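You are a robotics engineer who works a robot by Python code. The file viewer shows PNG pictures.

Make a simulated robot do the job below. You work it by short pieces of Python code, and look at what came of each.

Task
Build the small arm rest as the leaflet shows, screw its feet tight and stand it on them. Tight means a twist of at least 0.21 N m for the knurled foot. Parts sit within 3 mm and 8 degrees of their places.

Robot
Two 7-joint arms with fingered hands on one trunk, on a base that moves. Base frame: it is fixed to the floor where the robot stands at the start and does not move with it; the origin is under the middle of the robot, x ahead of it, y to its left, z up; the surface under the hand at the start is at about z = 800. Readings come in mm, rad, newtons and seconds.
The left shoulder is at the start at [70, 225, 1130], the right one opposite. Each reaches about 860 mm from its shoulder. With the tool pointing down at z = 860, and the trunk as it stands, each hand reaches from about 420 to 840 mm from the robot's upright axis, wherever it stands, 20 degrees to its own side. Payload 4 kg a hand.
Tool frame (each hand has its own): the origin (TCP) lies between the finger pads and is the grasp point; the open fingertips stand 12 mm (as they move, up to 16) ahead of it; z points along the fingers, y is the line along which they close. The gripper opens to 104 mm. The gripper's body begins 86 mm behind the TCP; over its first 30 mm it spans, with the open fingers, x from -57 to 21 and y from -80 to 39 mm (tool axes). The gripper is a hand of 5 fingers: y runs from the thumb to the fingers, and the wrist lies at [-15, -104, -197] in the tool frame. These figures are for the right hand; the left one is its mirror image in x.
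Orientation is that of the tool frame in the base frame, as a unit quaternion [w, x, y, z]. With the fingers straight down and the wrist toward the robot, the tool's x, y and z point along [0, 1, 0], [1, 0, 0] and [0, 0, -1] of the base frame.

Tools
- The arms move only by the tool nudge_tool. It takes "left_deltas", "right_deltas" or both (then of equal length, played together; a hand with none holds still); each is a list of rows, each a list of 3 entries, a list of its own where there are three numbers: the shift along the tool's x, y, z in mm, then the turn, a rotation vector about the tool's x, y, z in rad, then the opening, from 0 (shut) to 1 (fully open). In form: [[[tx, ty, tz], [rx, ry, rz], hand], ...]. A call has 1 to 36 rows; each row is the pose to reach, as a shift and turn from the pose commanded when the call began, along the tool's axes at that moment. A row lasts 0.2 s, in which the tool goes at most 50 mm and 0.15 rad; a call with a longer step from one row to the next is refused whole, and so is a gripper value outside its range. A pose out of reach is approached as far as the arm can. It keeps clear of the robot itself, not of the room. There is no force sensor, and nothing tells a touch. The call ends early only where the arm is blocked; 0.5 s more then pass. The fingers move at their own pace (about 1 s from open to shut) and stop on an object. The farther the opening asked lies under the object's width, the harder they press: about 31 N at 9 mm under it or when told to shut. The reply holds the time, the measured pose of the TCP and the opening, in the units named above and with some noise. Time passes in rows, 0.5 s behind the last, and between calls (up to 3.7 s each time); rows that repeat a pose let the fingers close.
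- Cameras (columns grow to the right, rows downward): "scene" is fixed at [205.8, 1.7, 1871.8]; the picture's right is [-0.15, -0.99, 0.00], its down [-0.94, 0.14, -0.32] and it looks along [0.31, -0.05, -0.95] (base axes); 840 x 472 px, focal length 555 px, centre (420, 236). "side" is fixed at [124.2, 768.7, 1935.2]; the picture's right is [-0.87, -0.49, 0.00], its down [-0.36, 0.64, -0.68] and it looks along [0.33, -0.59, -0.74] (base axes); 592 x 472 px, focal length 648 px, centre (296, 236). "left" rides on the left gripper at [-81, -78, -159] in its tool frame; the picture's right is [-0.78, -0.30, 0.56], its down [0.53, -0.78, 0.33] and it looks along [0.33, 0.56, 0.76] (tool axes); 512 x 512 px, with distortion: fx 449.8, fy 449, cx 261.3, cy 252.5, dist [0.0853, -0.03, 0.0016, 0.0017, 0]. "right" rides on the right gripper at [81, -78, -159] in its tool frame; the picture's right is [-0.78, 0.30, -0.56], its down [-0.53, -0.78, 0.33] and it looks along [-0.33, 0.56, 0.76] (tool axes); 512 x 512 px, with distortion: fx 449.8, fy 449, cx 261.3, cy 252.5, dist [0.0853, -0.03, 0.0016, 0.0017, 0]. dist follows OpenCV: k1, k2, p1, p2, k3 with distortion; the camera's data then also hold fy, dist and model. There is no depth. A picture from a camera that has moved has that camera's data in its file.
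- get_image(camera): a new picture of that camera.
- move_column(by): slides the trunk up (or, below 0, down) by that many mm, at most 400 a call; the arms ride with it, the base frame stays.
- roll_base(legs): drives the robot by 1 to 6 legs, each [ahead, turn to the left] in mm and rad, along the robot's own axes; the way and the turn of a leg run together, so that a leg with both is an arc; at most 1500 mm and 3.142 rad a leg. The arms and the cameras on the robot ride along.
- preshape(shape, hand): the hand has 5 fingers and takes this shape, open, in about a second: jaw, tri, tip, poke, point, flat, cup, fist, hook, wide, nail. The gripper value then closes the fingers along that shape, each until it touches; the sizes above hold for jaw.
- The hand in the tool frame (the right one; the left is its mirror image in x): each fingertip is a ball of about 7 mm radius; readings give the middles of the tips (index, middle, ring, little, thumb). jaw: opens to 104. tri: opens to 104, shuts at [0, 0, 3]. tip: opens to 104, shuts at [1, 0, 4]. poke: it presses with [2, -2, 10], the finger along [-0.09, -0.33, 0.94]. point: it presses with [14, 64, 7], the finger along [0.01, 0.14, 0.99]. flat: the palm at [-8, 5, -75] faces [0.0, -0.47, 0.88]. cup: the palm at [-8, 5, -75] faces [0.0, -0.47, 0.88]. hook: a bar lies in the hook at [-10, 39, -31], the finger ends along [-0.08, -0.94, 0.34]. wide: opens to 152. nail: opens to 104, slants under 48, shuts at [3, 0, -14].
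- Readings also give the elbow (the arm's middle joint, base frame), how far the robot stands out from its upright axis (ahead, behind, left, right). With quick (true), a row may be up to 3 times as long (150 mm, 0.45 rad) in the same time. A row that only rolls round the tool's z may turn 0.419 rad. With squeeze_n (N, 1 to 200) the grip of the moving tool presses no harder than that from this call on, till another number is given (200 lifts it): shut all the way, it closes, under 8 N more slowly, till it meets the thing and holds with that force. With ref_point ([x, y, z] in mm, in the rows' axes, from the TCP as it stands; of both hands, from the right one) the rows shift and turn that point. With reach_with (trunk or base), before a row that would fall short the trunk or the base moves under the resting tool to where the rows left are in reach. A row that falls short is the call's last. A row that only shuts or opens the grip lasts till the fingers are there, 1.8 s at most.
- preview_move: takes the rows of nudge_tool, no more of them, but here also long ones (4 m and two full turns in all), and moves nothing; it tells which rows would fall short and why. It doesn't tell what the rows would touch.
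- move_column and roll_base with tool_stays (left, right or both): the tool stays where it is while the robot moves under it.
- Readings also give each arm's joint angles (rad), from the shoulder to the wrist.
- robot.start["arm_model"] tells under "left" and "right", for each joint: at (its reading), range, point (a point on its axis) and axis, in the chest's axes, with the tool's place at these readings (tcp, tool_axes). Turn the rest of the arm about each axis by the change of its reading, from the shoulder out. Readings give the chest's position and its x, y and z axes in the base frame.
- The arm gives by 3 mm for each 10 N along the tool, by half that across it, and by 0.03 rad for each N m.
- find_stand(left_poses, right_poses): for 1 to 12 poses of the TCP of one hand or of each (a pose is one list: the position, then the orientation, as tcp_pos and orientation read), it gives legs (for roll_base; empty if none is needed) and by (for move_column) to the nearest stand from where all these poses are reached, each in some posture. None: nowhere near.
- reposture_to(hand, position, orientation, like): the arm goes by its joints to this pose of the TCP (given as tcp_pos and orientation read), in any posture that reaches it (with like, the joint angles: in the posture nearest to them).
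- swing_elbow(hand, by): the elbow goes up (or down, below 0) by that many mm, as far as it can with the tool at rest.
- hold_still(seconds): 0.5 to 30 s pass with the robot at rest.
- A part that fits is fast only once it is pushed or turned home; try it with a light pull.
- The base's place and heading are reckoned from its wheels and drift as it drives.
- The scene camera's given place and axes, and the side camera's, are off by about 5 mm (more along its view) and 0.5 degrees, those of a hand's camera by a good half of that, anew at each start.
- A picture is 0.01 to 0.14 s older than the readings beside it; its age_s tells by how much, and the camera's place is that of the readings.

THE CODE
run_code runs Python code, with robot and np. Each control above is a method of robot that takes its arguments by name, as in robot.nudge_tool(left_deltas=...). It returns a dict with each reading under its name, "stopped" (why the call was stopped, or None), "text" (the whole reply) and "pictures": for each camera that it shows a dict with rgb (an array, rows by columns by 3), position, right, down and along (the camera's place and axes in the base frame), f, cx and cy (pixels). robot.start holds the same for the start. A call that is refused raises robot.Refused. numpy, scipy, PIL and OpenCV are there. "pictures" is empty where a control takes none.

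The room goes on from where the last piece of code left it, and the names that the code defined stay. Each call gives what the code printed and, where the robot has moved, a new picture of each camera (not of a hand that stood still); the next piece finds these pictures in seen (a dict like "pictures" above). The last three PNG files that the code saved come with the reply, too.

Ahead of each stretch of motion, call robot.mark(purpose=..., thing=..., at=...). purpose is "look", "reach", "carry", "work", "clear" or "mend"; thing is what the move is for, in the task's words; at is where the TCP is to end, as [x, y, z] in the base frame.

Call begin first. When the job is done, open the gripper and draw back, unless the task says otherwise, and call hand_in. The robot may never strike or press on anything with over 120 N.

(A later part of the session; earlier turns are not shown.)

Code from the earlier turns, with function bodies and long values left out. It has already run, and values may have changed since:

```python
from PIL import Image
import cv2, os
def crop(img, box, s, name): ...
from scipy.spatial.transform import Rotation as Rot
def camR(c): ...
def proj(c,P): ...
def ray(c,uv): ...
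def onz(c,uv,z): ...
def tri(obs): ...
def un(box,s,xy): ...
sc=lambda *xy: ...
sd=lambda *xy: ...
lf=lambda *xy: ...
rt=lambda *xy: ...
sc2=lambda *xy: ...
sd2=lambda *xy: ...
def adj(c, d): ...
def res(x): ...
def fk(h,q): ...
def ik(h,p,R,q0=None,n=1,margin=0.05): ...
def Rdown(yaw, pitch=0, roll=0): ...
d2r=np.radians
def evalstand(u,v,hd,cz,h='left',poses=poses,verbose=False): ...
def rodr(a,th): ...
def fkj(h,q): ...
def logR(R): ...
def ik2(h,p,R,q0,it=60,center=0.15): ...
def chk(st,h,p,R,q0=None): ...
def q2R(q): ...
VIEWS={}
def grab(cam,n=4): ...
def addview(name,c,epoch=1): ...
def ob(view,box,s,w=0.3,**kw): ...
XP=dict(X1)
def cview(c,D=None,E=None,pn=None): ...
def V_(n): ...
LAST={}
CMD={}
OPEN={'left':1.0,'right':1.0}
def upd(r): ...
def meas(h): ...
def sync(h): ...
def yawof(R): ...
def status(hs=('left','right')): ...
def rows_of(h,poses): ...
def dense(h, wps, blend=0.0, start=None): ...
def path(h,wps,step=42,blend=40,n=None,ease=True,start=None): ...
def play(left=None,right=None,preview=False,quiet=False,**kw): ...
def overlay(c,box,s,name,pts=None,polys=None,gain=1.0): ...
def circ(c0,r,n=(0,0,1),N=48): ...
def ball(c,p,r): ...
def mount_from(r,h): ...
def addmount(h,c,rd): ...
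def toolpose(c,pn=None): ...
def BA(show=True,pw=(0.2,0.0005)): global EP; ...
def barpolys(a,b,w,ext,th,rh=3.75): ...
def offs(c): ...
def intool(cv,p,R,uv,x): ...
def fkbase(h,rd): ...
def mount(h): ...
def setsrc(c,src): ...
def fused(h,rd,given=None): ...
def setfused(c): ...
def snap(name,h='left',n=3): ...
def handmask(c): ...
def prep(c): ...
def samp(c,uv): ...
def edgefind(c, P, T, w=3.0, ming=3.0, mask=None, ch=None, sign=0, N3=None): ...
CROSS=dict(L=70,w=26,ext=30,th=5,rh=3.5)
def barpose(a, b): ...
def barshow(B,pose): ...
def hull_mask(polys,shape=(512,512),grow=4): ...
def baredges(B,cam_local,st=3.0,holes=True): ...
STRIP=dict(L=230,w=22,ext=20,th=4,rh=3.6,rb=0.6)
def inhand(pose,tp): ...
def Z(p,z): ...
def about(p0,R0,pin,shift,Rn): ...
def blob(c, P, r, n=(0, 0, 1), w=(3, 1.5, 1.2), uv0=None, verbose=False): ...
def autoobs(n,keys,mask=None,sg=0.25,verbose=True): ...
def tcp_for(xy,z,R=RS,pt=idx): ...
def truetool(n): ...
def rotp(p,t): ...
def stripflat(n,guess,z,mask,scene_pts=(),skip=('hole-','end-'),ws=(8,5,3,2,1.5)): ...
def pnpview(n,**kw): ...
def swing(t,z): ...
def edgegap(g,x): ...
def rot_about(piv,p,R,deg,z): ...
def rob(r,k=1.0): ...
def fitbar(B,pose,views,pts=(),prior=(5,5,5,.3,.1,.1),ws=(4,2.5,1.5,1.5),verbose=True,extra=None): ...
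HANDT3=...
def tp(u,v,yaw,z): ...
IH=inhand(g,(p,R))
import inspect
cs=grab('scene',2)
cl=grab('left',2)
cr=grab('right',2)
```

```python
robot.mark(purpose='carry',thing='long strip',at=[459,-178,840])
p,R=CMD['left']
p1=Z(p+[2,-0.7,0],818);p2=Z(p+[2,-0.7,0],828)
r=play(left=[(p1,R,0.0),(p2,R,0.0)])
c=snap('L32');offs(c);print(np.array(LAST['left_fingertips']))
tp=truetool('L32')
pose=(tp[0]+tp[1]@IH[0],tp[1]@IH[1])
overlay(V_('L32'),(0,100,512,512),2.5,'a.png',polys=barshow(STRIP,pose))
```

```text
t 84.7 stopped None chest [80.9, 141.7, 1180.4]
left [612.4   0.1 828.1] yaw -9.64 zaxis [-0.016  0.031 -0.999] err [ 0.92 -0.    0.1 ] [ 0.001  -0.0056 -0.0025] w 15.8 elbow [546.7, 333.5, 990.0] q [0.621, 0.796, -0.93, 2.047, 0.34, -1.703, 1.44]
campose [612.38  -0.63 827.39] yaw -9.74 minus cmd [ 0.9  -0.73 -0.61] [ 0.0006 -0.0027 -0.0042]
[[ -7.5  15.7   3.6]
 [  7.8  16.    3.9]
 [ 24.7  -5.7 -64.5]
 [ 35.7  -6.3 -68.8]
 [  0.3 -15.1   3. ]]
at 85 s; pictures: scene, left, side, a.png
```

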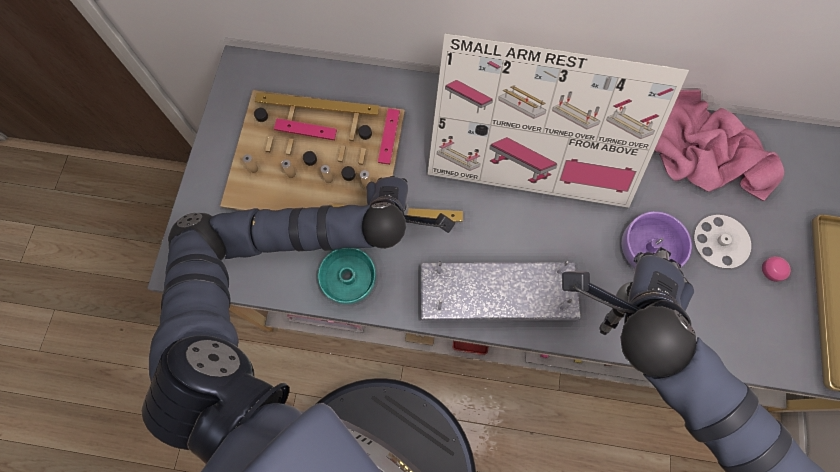

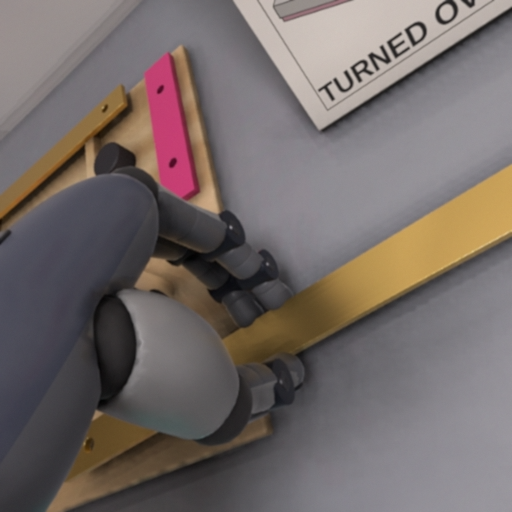

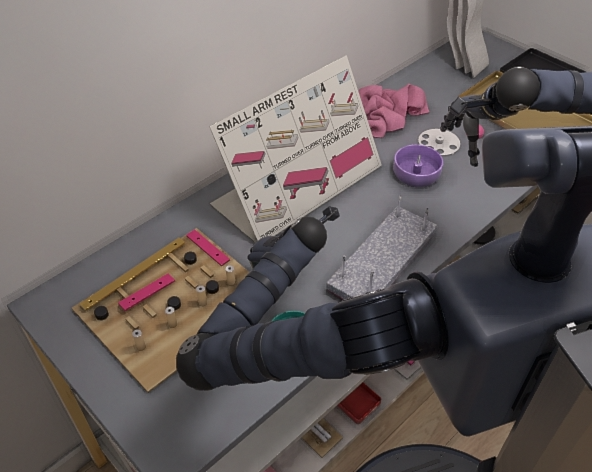

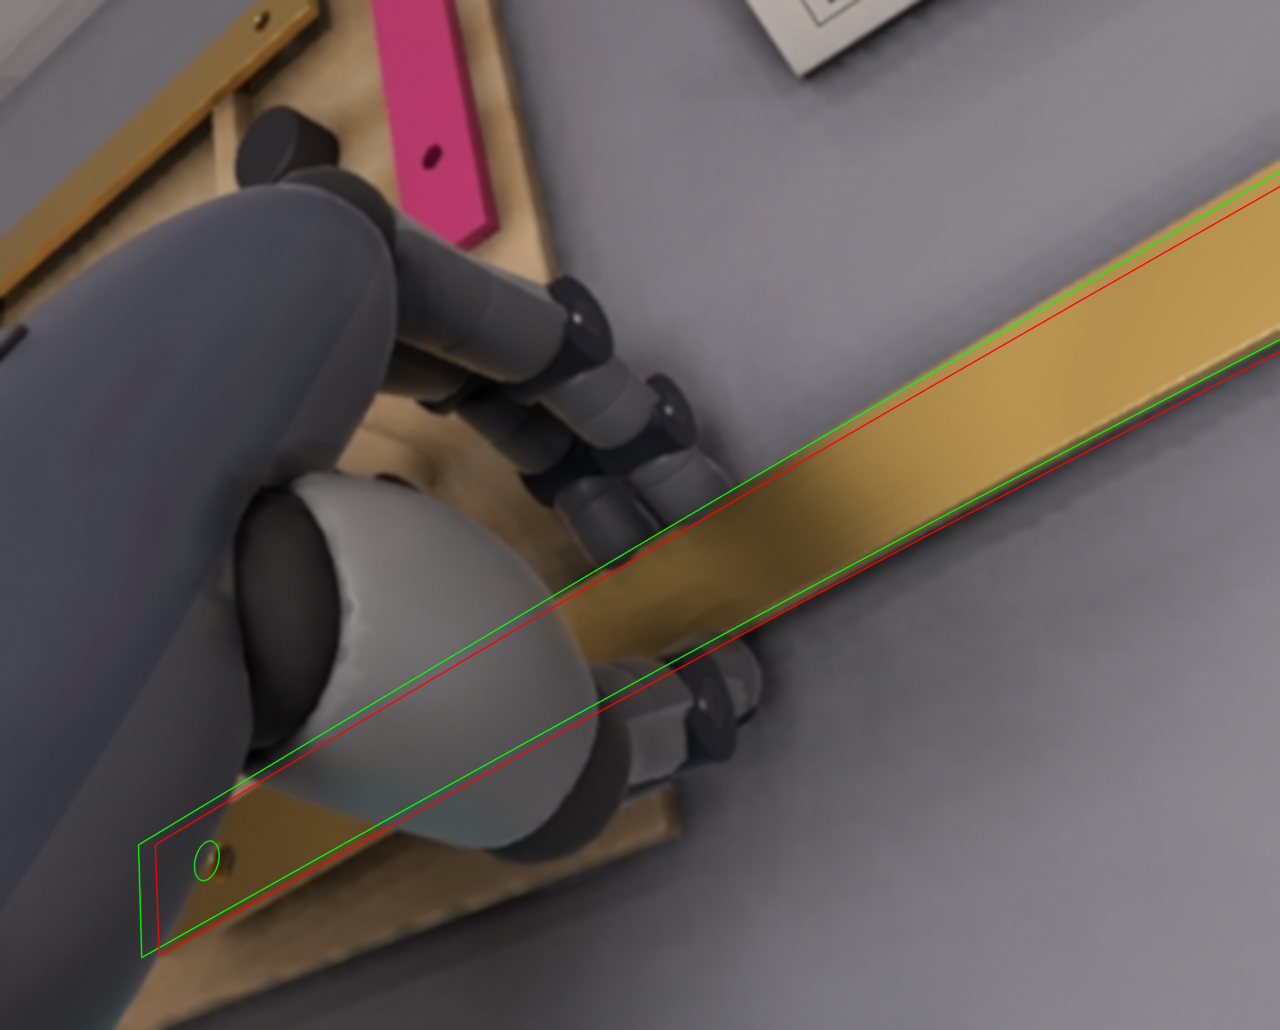

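```python
c=V_('L32')
sc=addview('scene32',grab('scene',4),0)
uv,q=blob(c,pose[0]+pose[1]@[115,0,0],3.6,uv0=un((0,100,512,512),2.5,(221,862)),verbose=True);print(uv,q)
overlay(V_('scene32'),(390,190,480,240),10,'b.png',polys=barshow(STRIP,pose))
overlay(c,(60,415,120,475),12,'c.png',polys=barshow(STRIP,pose),gain=1.8)
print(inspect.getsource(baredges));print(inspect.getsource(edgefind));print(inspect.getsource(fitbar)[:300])
```

```text
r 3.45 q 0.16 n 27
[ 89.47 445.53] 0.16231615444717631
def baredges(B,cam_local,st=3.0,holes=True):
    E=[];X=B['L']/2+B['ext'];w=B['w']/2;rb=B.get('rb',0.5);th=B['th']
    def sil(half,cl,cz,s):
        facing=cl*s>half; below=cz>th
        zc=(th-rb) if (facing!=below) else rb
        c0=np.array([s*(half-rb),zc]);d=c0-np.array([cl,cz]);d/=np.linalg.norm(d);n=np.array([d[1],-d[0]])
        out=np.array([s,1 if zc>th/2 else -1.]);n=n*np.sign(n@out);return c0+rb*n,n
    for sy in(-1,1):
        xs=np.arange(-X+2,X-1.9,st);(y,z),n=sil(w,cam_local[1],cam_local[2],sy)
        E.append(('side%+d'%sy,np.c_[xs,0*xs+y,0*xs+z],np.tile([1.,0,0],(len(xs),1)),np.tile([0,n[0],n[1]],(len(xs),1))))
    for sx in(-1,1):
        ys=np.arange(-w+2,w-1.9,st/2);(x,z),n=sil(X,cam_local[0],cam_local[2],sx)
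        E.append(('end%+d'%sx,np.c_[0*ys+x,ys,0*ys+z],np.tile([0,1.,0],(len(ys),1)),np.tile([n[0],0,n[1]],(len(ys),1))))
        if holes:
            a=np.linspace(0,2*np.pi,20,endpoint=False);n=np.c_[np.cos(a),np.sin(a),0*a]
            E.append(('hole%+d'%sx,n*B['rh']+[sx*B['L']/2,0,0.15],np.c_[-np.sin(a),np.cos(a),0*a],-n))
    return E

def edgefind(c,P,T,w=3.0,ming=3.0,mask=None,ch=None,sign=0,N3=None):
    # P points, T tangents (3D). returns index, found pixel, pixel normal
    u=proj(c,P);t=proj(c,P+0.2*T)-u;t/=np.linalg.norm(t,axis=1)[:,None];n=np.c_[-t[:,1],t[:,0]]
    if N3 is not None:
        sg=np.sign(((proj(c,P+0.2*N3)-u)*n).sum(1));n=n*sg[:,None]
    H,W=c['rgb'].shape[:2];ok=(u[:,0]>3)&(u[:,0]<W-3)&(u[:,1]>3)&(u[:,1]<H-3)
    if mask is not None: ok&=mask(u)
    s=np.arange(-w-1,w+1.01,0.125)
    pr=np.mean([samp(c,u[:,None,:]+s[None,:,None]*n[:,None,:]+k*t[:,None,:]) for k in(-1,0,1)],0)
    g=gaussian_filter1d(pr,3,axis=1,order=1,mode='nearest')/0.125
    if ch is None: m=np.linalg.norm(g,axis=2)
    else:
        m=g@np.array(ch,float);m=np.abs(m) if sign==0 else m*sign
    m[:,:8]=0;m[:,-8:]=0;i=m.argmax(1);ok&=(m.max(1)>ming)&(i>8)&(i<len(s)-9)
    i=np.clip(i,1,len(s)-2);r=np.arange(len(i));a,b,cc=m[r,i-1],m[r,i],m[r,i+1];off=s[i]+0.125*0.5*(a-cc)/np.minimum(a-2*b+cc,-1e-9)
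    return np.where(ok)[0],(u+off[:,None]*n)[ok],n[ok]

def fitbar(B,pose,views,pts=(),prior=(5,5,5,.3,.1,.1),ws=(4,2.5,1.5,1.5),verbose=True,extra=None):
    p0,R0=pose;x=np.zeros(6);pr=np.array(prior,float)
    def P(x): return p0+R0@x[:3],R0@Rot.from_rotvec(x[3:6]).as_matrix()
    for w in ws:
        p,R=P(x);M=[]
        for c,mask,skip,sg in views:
at 85 s; pictures: b.png, c.png
```

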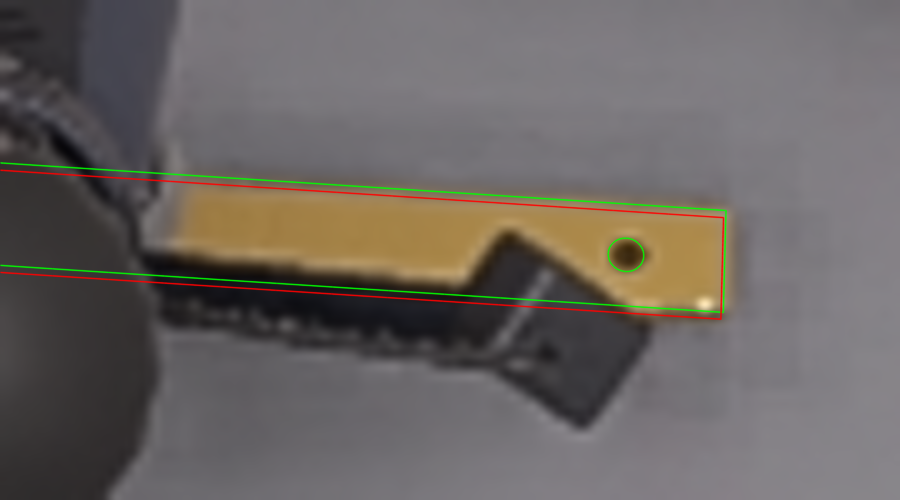

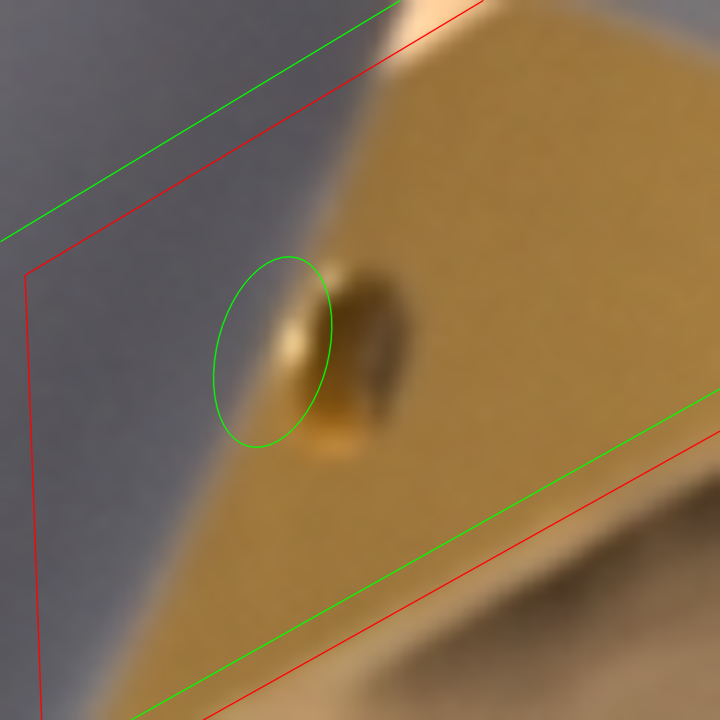

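```python
uvL=un((60,415,120,475),12,(346,363));uvR=un((390,190,480,240),10,(627,255))
pose32=fitbar(STRIP,pose,[(c,HANDT3,('end','hole'),0.3)],pts=[(c,[115,0,0],uvL,0.3),(V_('scene32'),[-115,0,0],uvR,0.3)],ws=(6,3,1.5,1.5))
IH32=inhand(pose32,tp)
for s in(1,-1):print(pose32[0]+pose32[1]@[s*115,0,0])
overlay(V_('L32'),(0,100,512,512),2.5,'a.png',polys=barshow(STRIP,pose32))
```

```text
left side-1 46 out -0.01 sd 0.08;   left side+1 30 out 0.02 sd 0.10;
    pt left [115, 0, 0] [-0.01 -0.02]
    pt scene [-115, 0, 0] [-0.04  0.64]
    moved [ 0.13 -0.45 -0.42] [ 0.57 -2.05 -0.01] sd [0.58 0.5  1.25] [2.41 0.64 0.3 ]
in hand [3.62 0.11 2.35] deg [-0.44 -0.48  0.82]
[634.19 116.01 827.28]
[ 591.92 -110.03  823.  ]
at 85 s; pictures: a.png
```

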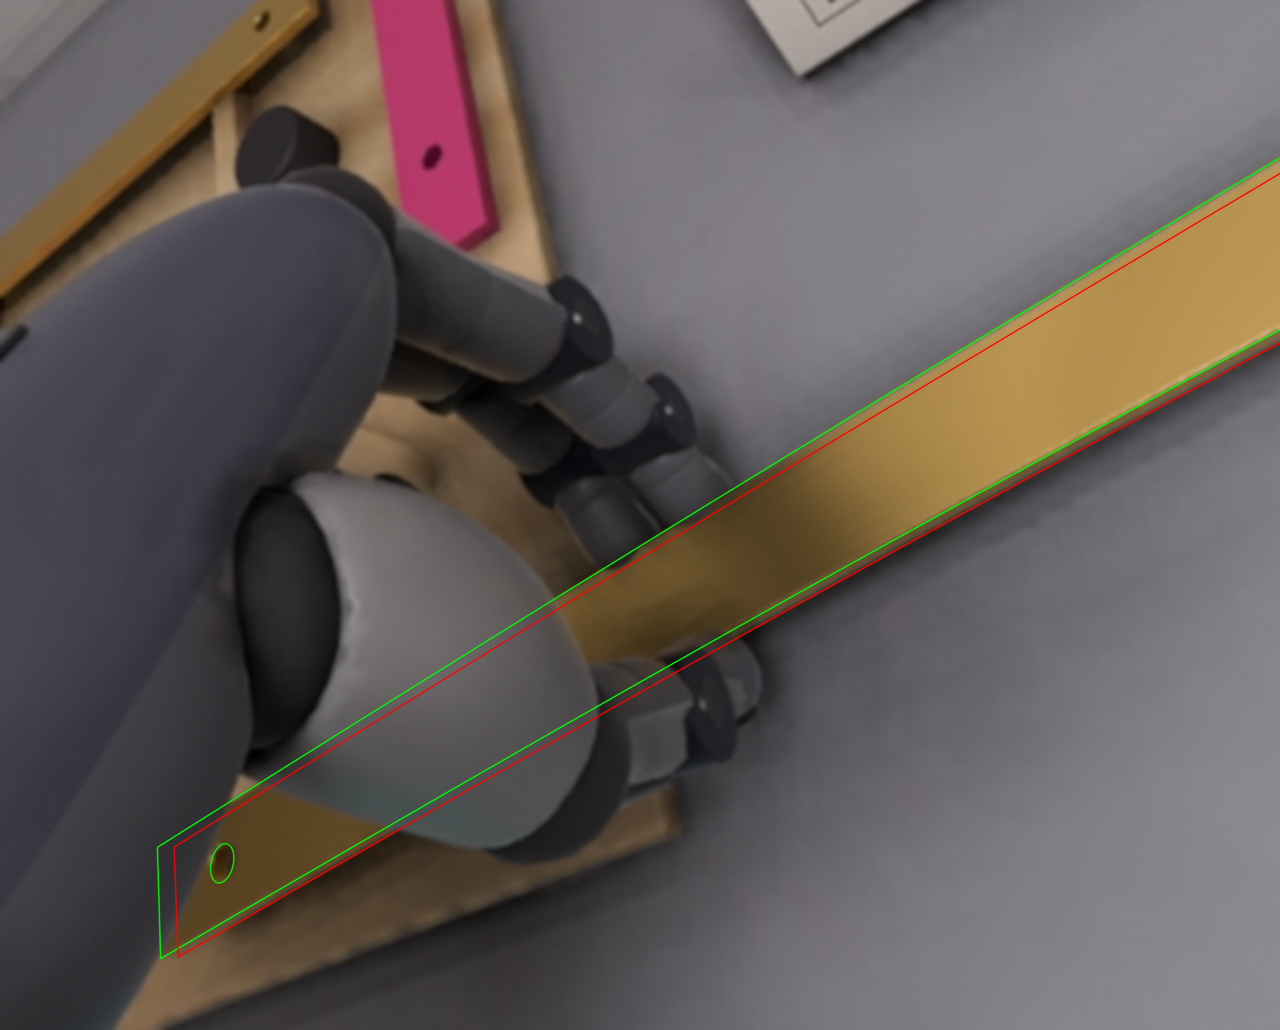

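```python
def simcam(h,p,R,rgb=None):
    base=VIEWS['L32'] if h=='left' else VIEWS['R2']
    c=dict(base);t,M=mount(h);c['position']=p+R@t;c['right'],c['down'],c['along']=M@R.T;c['epoch']=1
    if rgb is not None:c['rgb']=rgb
    return cview(c)
def studpolys(keys=('PFL','PNL','PNR','PFR')):
    o=[]
    for k in keys:
        t=XP[k+'_top'];o.append((np.linspace(t,Z(t,832),12),(0,255,255)));o.append((circ(t,2.5),(0,255,255)))
    cs=[XP['pad_'+k] for k in('FL','NL','NR','FR','FL')];o.append((np.concatenate([np.linspace(a,b,25) for a,b in zip(cs[:-1],cs[1:])]),(255,0,255)))
    return o
def obspose(cam,psi,tilt):
    R0=Rdown(d2r(psi));t,M=mount('right');a=(M@R0.T)[2];ax=np.cross(a,[0,0,-1.]);ax/=np.linalg.norm(ax)
    R=Rot.from_rotvec(ax*d2r(tilt)).as_matrix()@R0;return np.array(cam)-R@t,R
def toolfor(pose,ih):
    R=pose[1]@ih[1].T;return pose[0]-R@ih[0],R
a,b=XP['PFR_top'],XP['PFL_top']
hov=barpose(a+[14,-2,24],b+[14,-2,24]);pl,Rl=toolfor(hov,IH32);print(pl,yawof(Rl),Rl[:,2])
pr,Rr=obspose(Z(a,1115),-25,16);print(pr,Rr)
i1=overlay(simcam('left',pl,Rl),(0,0,512,512),1.5,None,polys=barshow(STRIP,hov)+studpolys())
i2=overlay(simcam('right',pr,Rr,cr['rgb']),(0,0,512,512),1.5,None,polys=barshow(STRIP,hov)+studpolys(),pts={'camL':pl+Rl@mount('left')[0],'tcpL':pl})
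Image.fromarray(np.hstack([i1,i2])).save('a.png')
print('camL',pl+Rl@mount('left')[0],'wristR',pr+Rr@[-15,-104,-197])
```

```text
[ 473.35 -183.35  927.82] -6.742930644615863 [-0.01  0.01 -1.  ]
[ 454.79 -357.64  933.07] [[ 0.43  0.89 -0.15]
 [ 0.89 -0.4   0.23]
 [ 0.14 -0.24 -0.96]]
camL [ 386.32 -256.04 1086.86] wristR [ 386.38 -374.87 1144.9 ]
at 85 s; pictures: a.png
```

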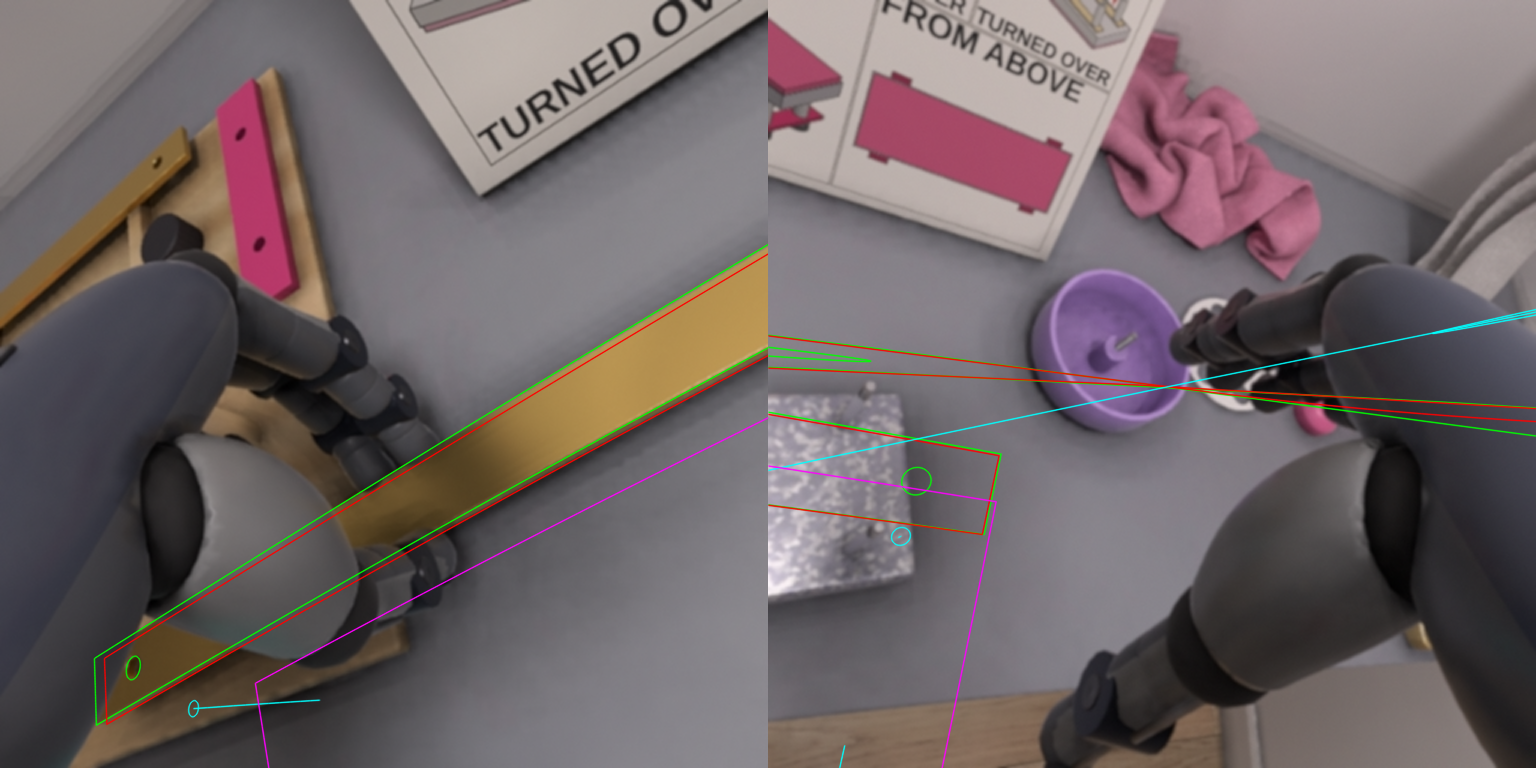

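```python
hov=barpose(a+[16,-2,24],b+[16,-2,24]);pl,Rl=toolfor(hov,IH32)
pr,Rr=obspose(Z(a+[2,-3,0],1132),-25,16)
Lp=path('left',[([602,-14,885],None,0.0),([520,-125,930],Rl,0.0),(pl,Rl,0.0)],step=30,blend=50)
Rp=path('right',[([425,-375,1000],Rr,0.45),(pr,Rr,0.3)],n=len(Lp),blend=50)
print(len(Lp));play(left=Lp,right=Rp,preview=True)
for x,y in zip(Lp,Rp):print(x[0].round(),y[0].round(),np.linalg.norm(x[0]+x[1]@mount('left')[0]-y[0]-y[1]@mount('right')[0]).round())
```

```text
11
11 rows: every row is in reach
left fingertips at the last pose, as now bent (base frame): [[490.0, -194.0, 924.0], [492.0, -178.0, 924.0], [473.0, -159.0, 992.0], [474.0, -148.0, 997.0], [459.0, -182.0, 925.0]]
right fingertips at the last pose, as now bent (base frame): [[510.0, -377.0, 936.0], [503.0, -392.0, 932.0], [496.0, -408.0, 934.0], [491.0, -425.0, 950.0], [403.0, -336.0, 964.0]]
[609.  -4. 843.] [ 351. -314. 1074.] 320.0
[604. -11. 869.] [ 363. -324. 1062.] 291.0
[592. -28. 887.] [ 375. -334. 1051.] 261.0
[577. -48. 899.] [ 386. -343. 1039.] 232.0
[561. -70. 908.] [ 398. -353. 1027.] 206.0
[545. -91. 916.] [ 410. -361. 1014.] 179.0
[ 529. -113.  923.] [ 422. -368. 1000.] 152.0
[ 513. -135.  928.] [ 434. -370.  985.] 125.0
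[ 496. -157.  929.] [ 445. -366.  969.] 98.0
[ 482. -174.  928.] [ 453. -362.  956.] 86.0
[ 475. -183.  928.] [ 457. -361.  950.] 83.0
at 85 s; pictures: scene, side
```

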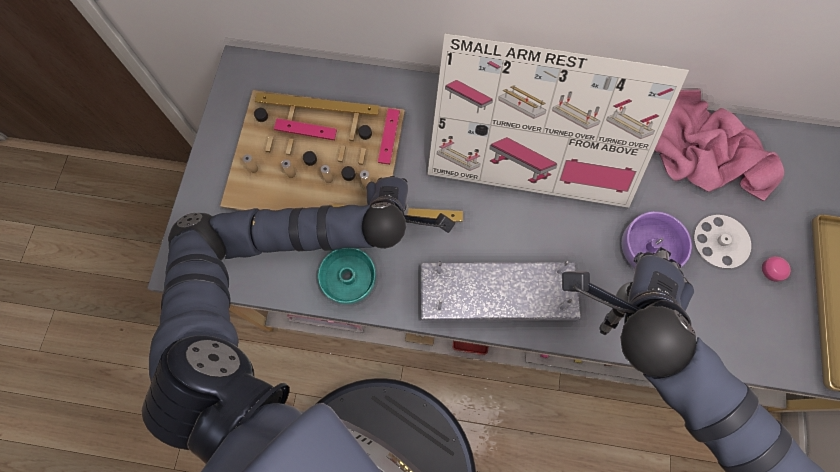

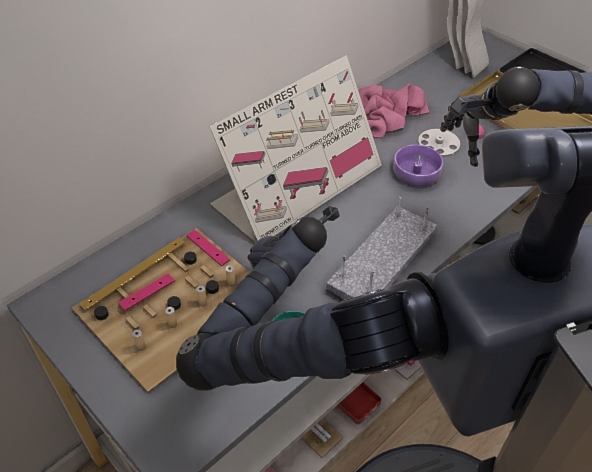

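```python
robot.mark(purpose='carry',thing='long strip',at=pl.round().tolist())
r=play(left=Lp,right=Rp)
c=snap('L33');offs(c);c2=snap('R3','right');offs(c2);print(np.array(LAST['left_fingertips']))
sc=addview('scene33',grab('scene',4));sd=addview('side33',grab('side',4))
tp=truetool('L33')
pose=(tp[0]+tp[1]@IH32[0],tp[1]@IH32[1])
overlay(V_('L33'),(0,100,512,512),2.5,'a.png',polys=barshow(STRIP,pose)+studpolys())
overlay(V_('R3'),(0,200,312,512),3.5,'b.png',polys=[circ(XP['PFR_top'],2.5),circ(XP['PNR_top'],2.5),circ(pose[0]+pose[1]@[-115,0,0],3.6)])
```

```text
t 87.4 stopped None chest [80.9, 141.5, 1180.1]
left [ 475.5 -184.3  927.9] yaw -6.89 zaxis [-0.006  0.01  -1.   ] err [ 0.15 -0.95  0.08] [ 0.0012 -0.0002 -0.0026] w 14.9 elbow [553.9, 93.9, 1107.6] q [1.349, 0.225, -1.499, 1.773, 0.794, -1.957, 2.002]
right [ 455.7 -359.9  951.6] yaw -23.98 zaxis [-0.156  0.23  -0.961] err [-1.09  0.74  1.53] [0.0013 0.0013 0.0001] w 29.7 elbow [78.5, -391.1, 1170.6] q [1.541, 0.62, -1.576, 1.447, 1.44, -1.131, 0.614]
campose [ 476.18 -183.36  927.57] yaw -6.90 minus cmd [ 0.82 -0.01 -0.25] [ 0.0009 -0.0004 -0.0027]
campose [ 456.94 -360.54  951.03] yaw -24.01 minus cmd [0.15 0.1  0.96] [-0.0004  0.0005 -0.0001]
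[[ -7.8  16.2   4.8]
 [  9.3  14.9   4.1]
 [ 25.   -6.3 -65.5]
 [ 36.5  -5.9 -71.7]
 [ -1.1 -16.    3.7]]
at 87 s; pictures: scene, right, left, side, a.png, b.png
```

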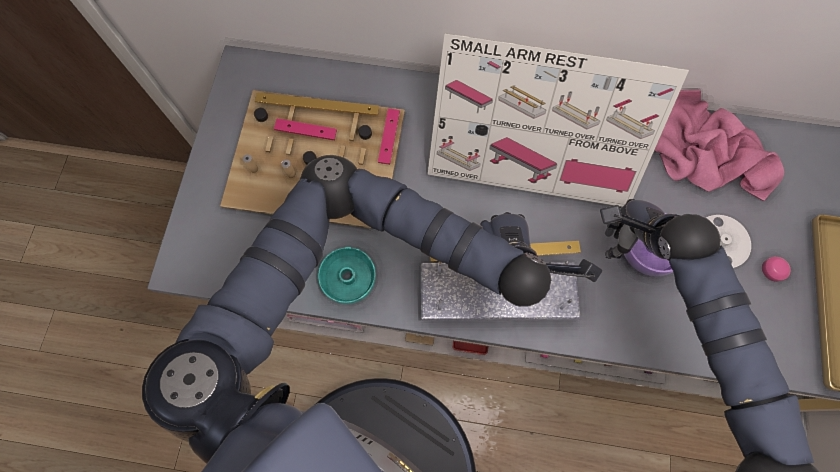

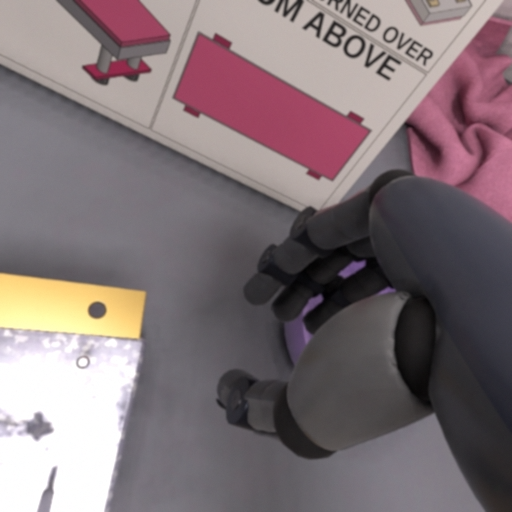

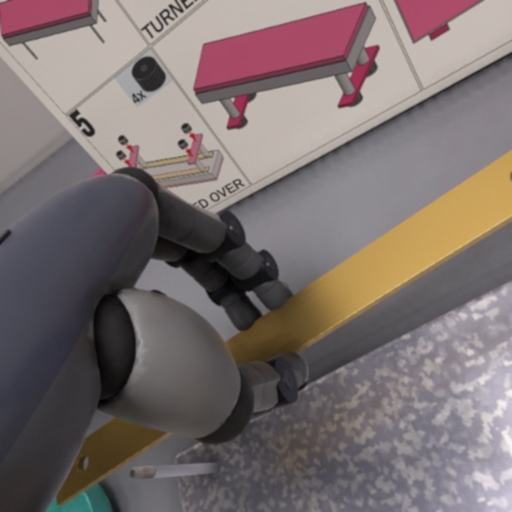

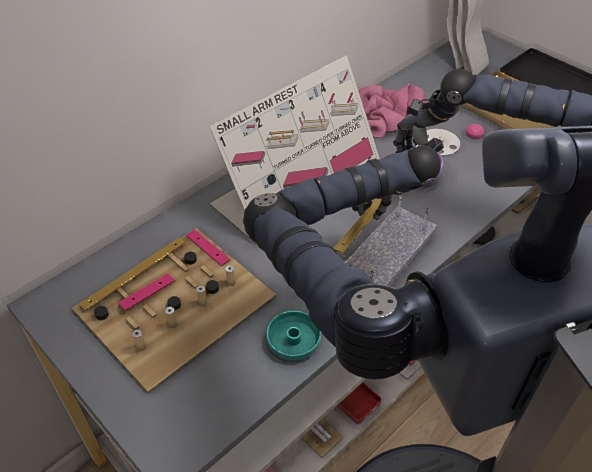

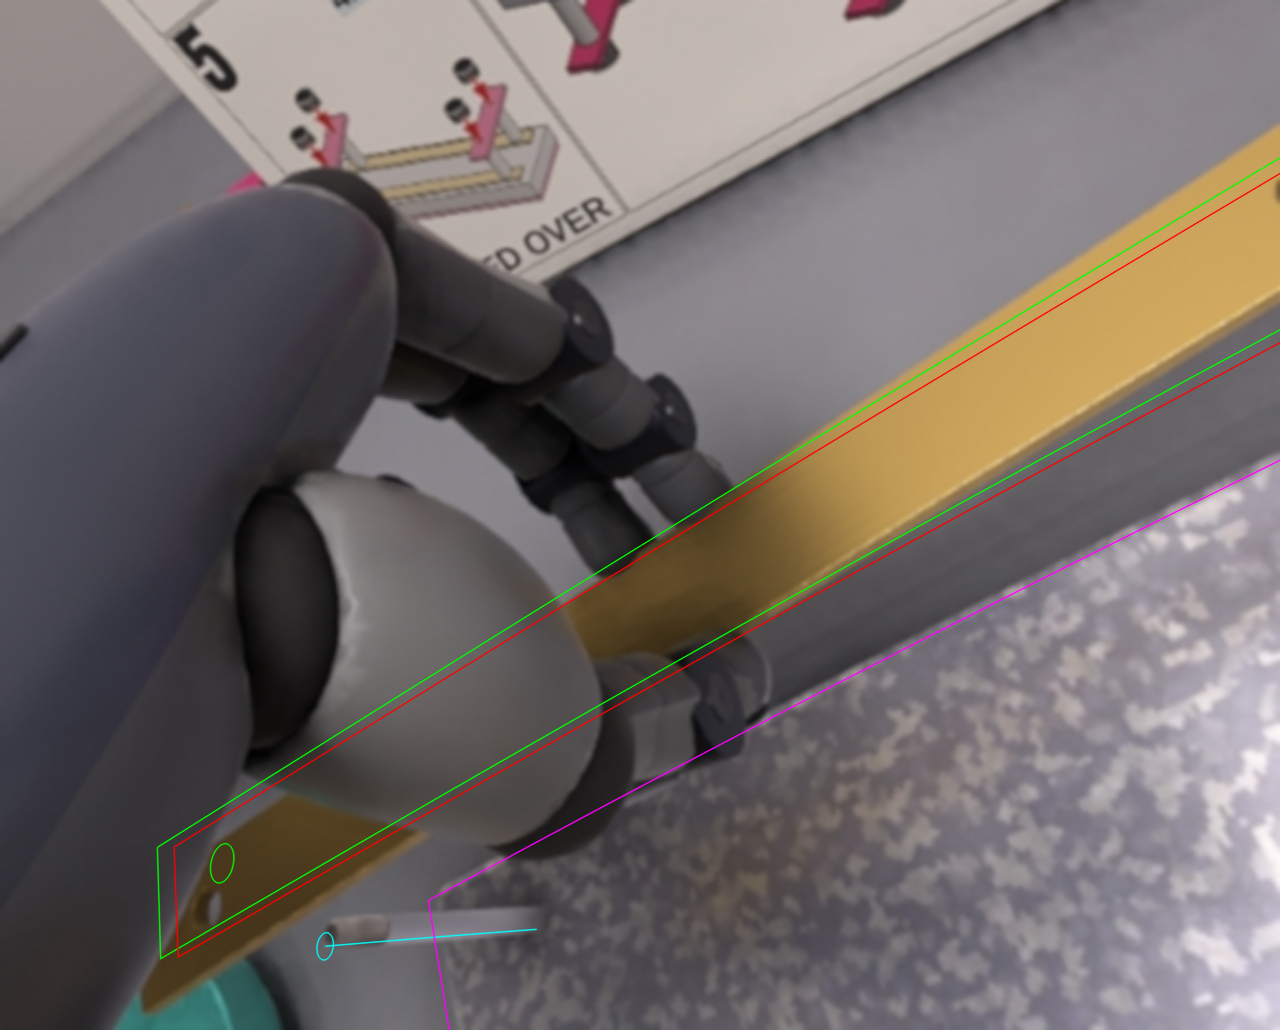

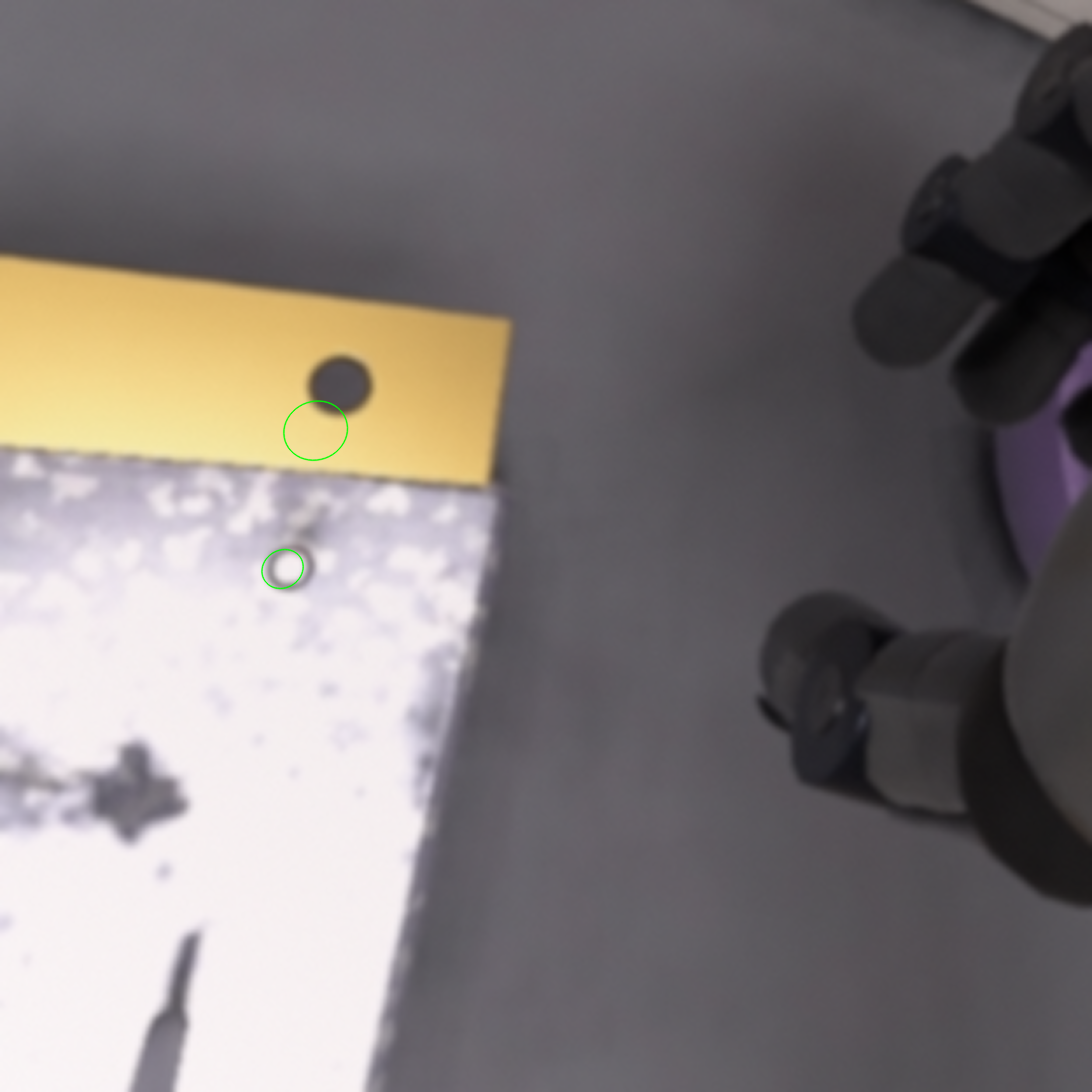

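```python
cL=V_('L33');cR=V_('R3')
i1=overlay(cL,(50,430,230,510),7,None,gain=1.5);Image.fromarray(i1).save('a.png')
i2=overlay(cR,(60,290,120,380),10,None);i3=overlay(cR,(20,422,80,512),10,None);Image.fromarray(np.hstack([i2,i3])).save('b.png')
i4=overlay(V_('scene33'),(410,230,590,330),7,None,polys=[circ(XP[k+'_top'],2.5) for k in('PFL','PNL','PNR','PFR')]);Image.fromarray(i4).save('c.png')
```

```text
at 87 s; pictures: a.png, b.png, c.png
```

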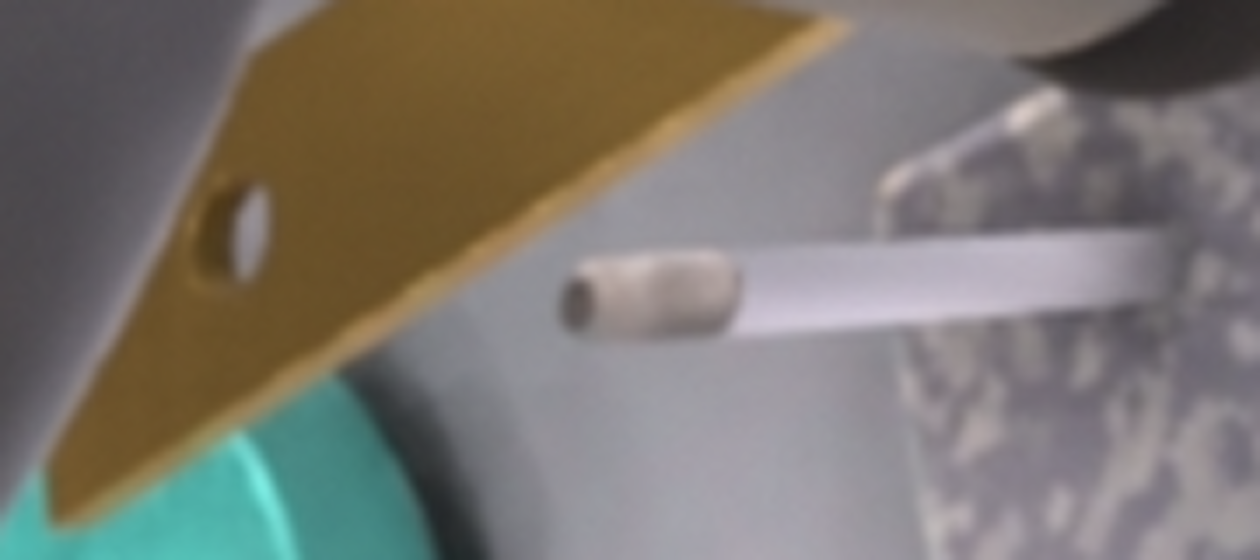

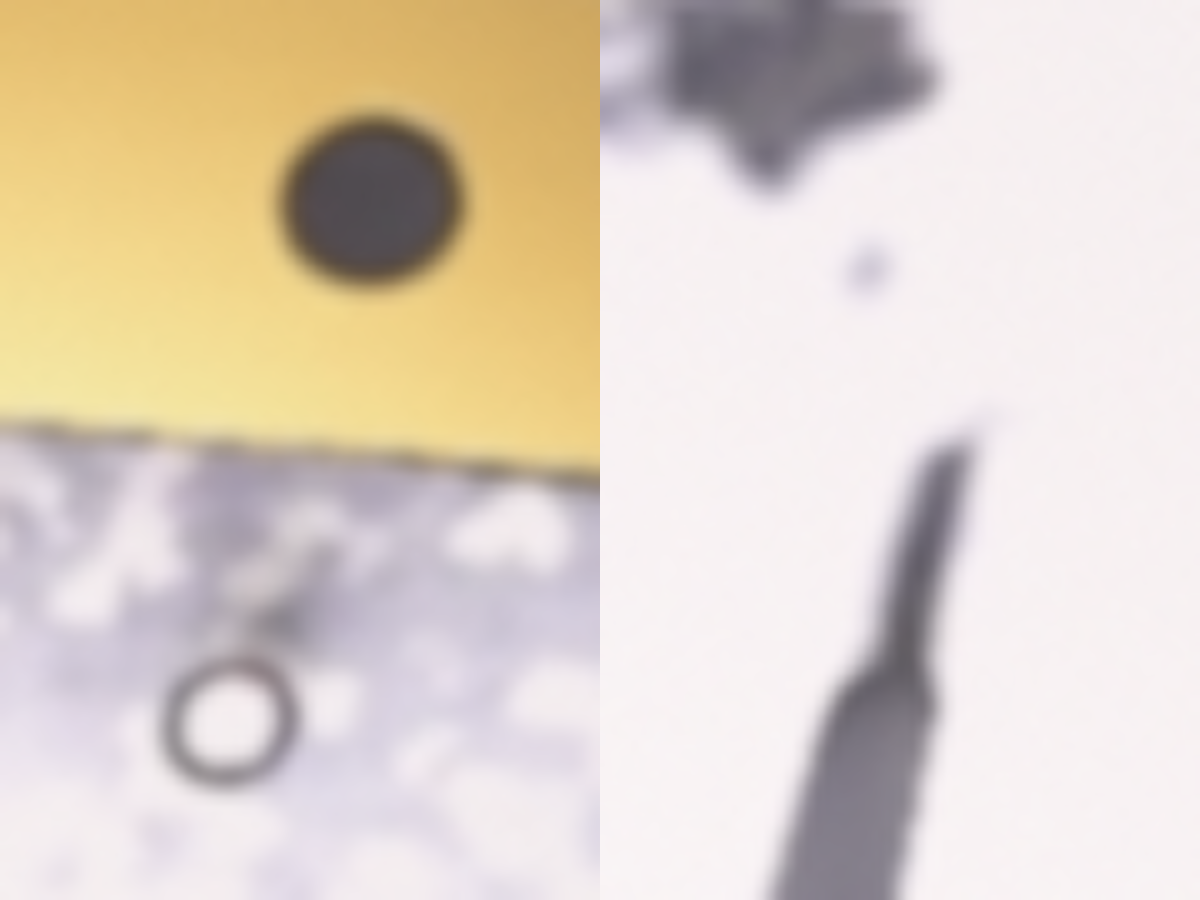

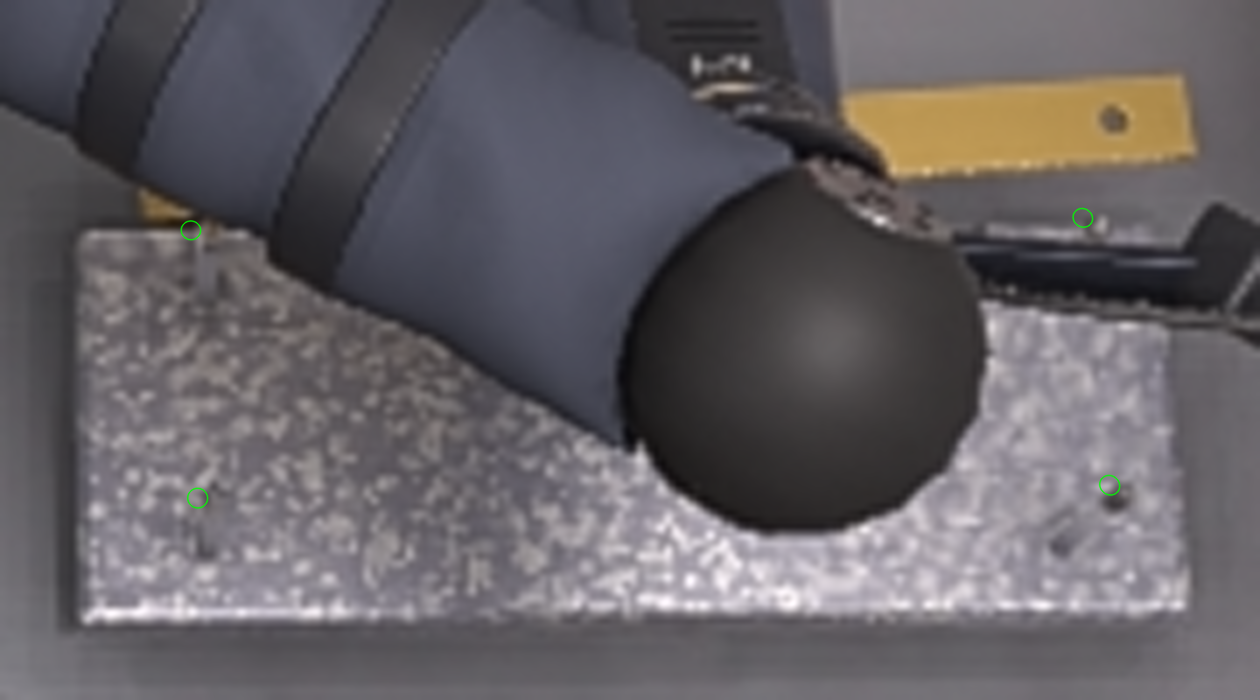

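```python
VIEWS['scene33']['epoch']=0;VIEWS['side33']['epoch']=0
bx=(50,430,230,510)
uvT=un(bx,7,(577,305));uvH=un(bx,7,(231,236))
uvHR,q=blob(cR,pose[0]+pose[1]@[-115,0,0],3.6,uv0=un((60,290),10,(371,202)),verbose=True);print(uvHR)
uvTR,q=blob(cR,XP['PFR_top'],3.0,uv0=un((60,290),10,(231,721)),w=(1.5,1.0,1.0),verbose=True);print(uvTR)
uvS=un((410,230),7,(1114,119))
g=barpose(onz(cR,uvHR,925.5),onz(cL,uvH,925.5));print(np.linalg.norm(onz(cR,uvHR,925.5)-onz(cL,uvH,925.5)))
pose33=fitbar(STRIP,g,[(cL,HANDT3,('end','hole+1'),0.2)],pts=[(cL,[115,0,0],uvH,0.3)],ws=(5,3,1.5,1.5))
IH33=inhand(pose33,tp)
print('holes',pose33[0]+pose33[1]@[115,0,0],pose33[0]+pose33[1]@[-115,0,0],'R3 says',onz(cR,uvHR,(pose33[0]+pose33[1]@[-115,0,0])[2]),'scene',onz(V_('scene33'),uvS,925))
pose33b=fitbar(STRIP,pose33,[(cL,HANDT3,('end','hole+1'),0.2),(cR,None,('end+1','hole+1'),1.0)],pts=[(cL,[115,0,0],uvH,0.3)],ws=(3,1.5,1.5))
inhand(pose33b,tp)
overlay(cL,(0,100,512,512),2.5,'a.png',polys=barshow(STRIP,pose33))
overlay(cL,(452,140,512,240),10,'b.png',polys=barshow(STRIP,pose33))
```

```text
r 3.62 q 0.10 n 32
[ 97.28 310.2 ]
r 2.97 q 0.10 n 32
[ 83.08 362.22]
236.75586022296264
   left side-1 43 out -0.05 sd 0.50;   left side+1 38 out 0.00 sd 0.06;
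    pt left [115, 0, 0] [0.11 0.15]
    moved [-2.23  3.52  7.02] [-0.43  6.06 -2.95] sd [2.56 0.92 2.08] [2.45 0.34 0.18]
in hand [3.2  3.17 9.1 ] deg [-0.71  5.53 -5.26]
holes [482.89 -66.15 930.6 ] [ 476.41 -294.78  906.36] R3 says [ 468.73 -296.34  906.36] scene [ 466.22 -293.89  925.  ]
   left side-1 47 out -0.07 sd 0.45;   left side+1 38 out 0.00 sd 0.07;   right side-1 4 out 0.00 sd 0.29;   right side+1 1 out 0.19 sd 0.00;   right hole-1 4 out -0.85 sd 0.60;
    pt left [115, 0, 0] [0.11 0.17]
    moved [0.22 0.05 0.09] [ 0.15 -0.07  0.03] sd [0.97 0.27 0.62] [0.75 0.24 0.11]
in hand [3.44 3.2  9.16] deg [-0.56  5.46 -5.24]
at 87 s; pictures: a.png, b.png
```

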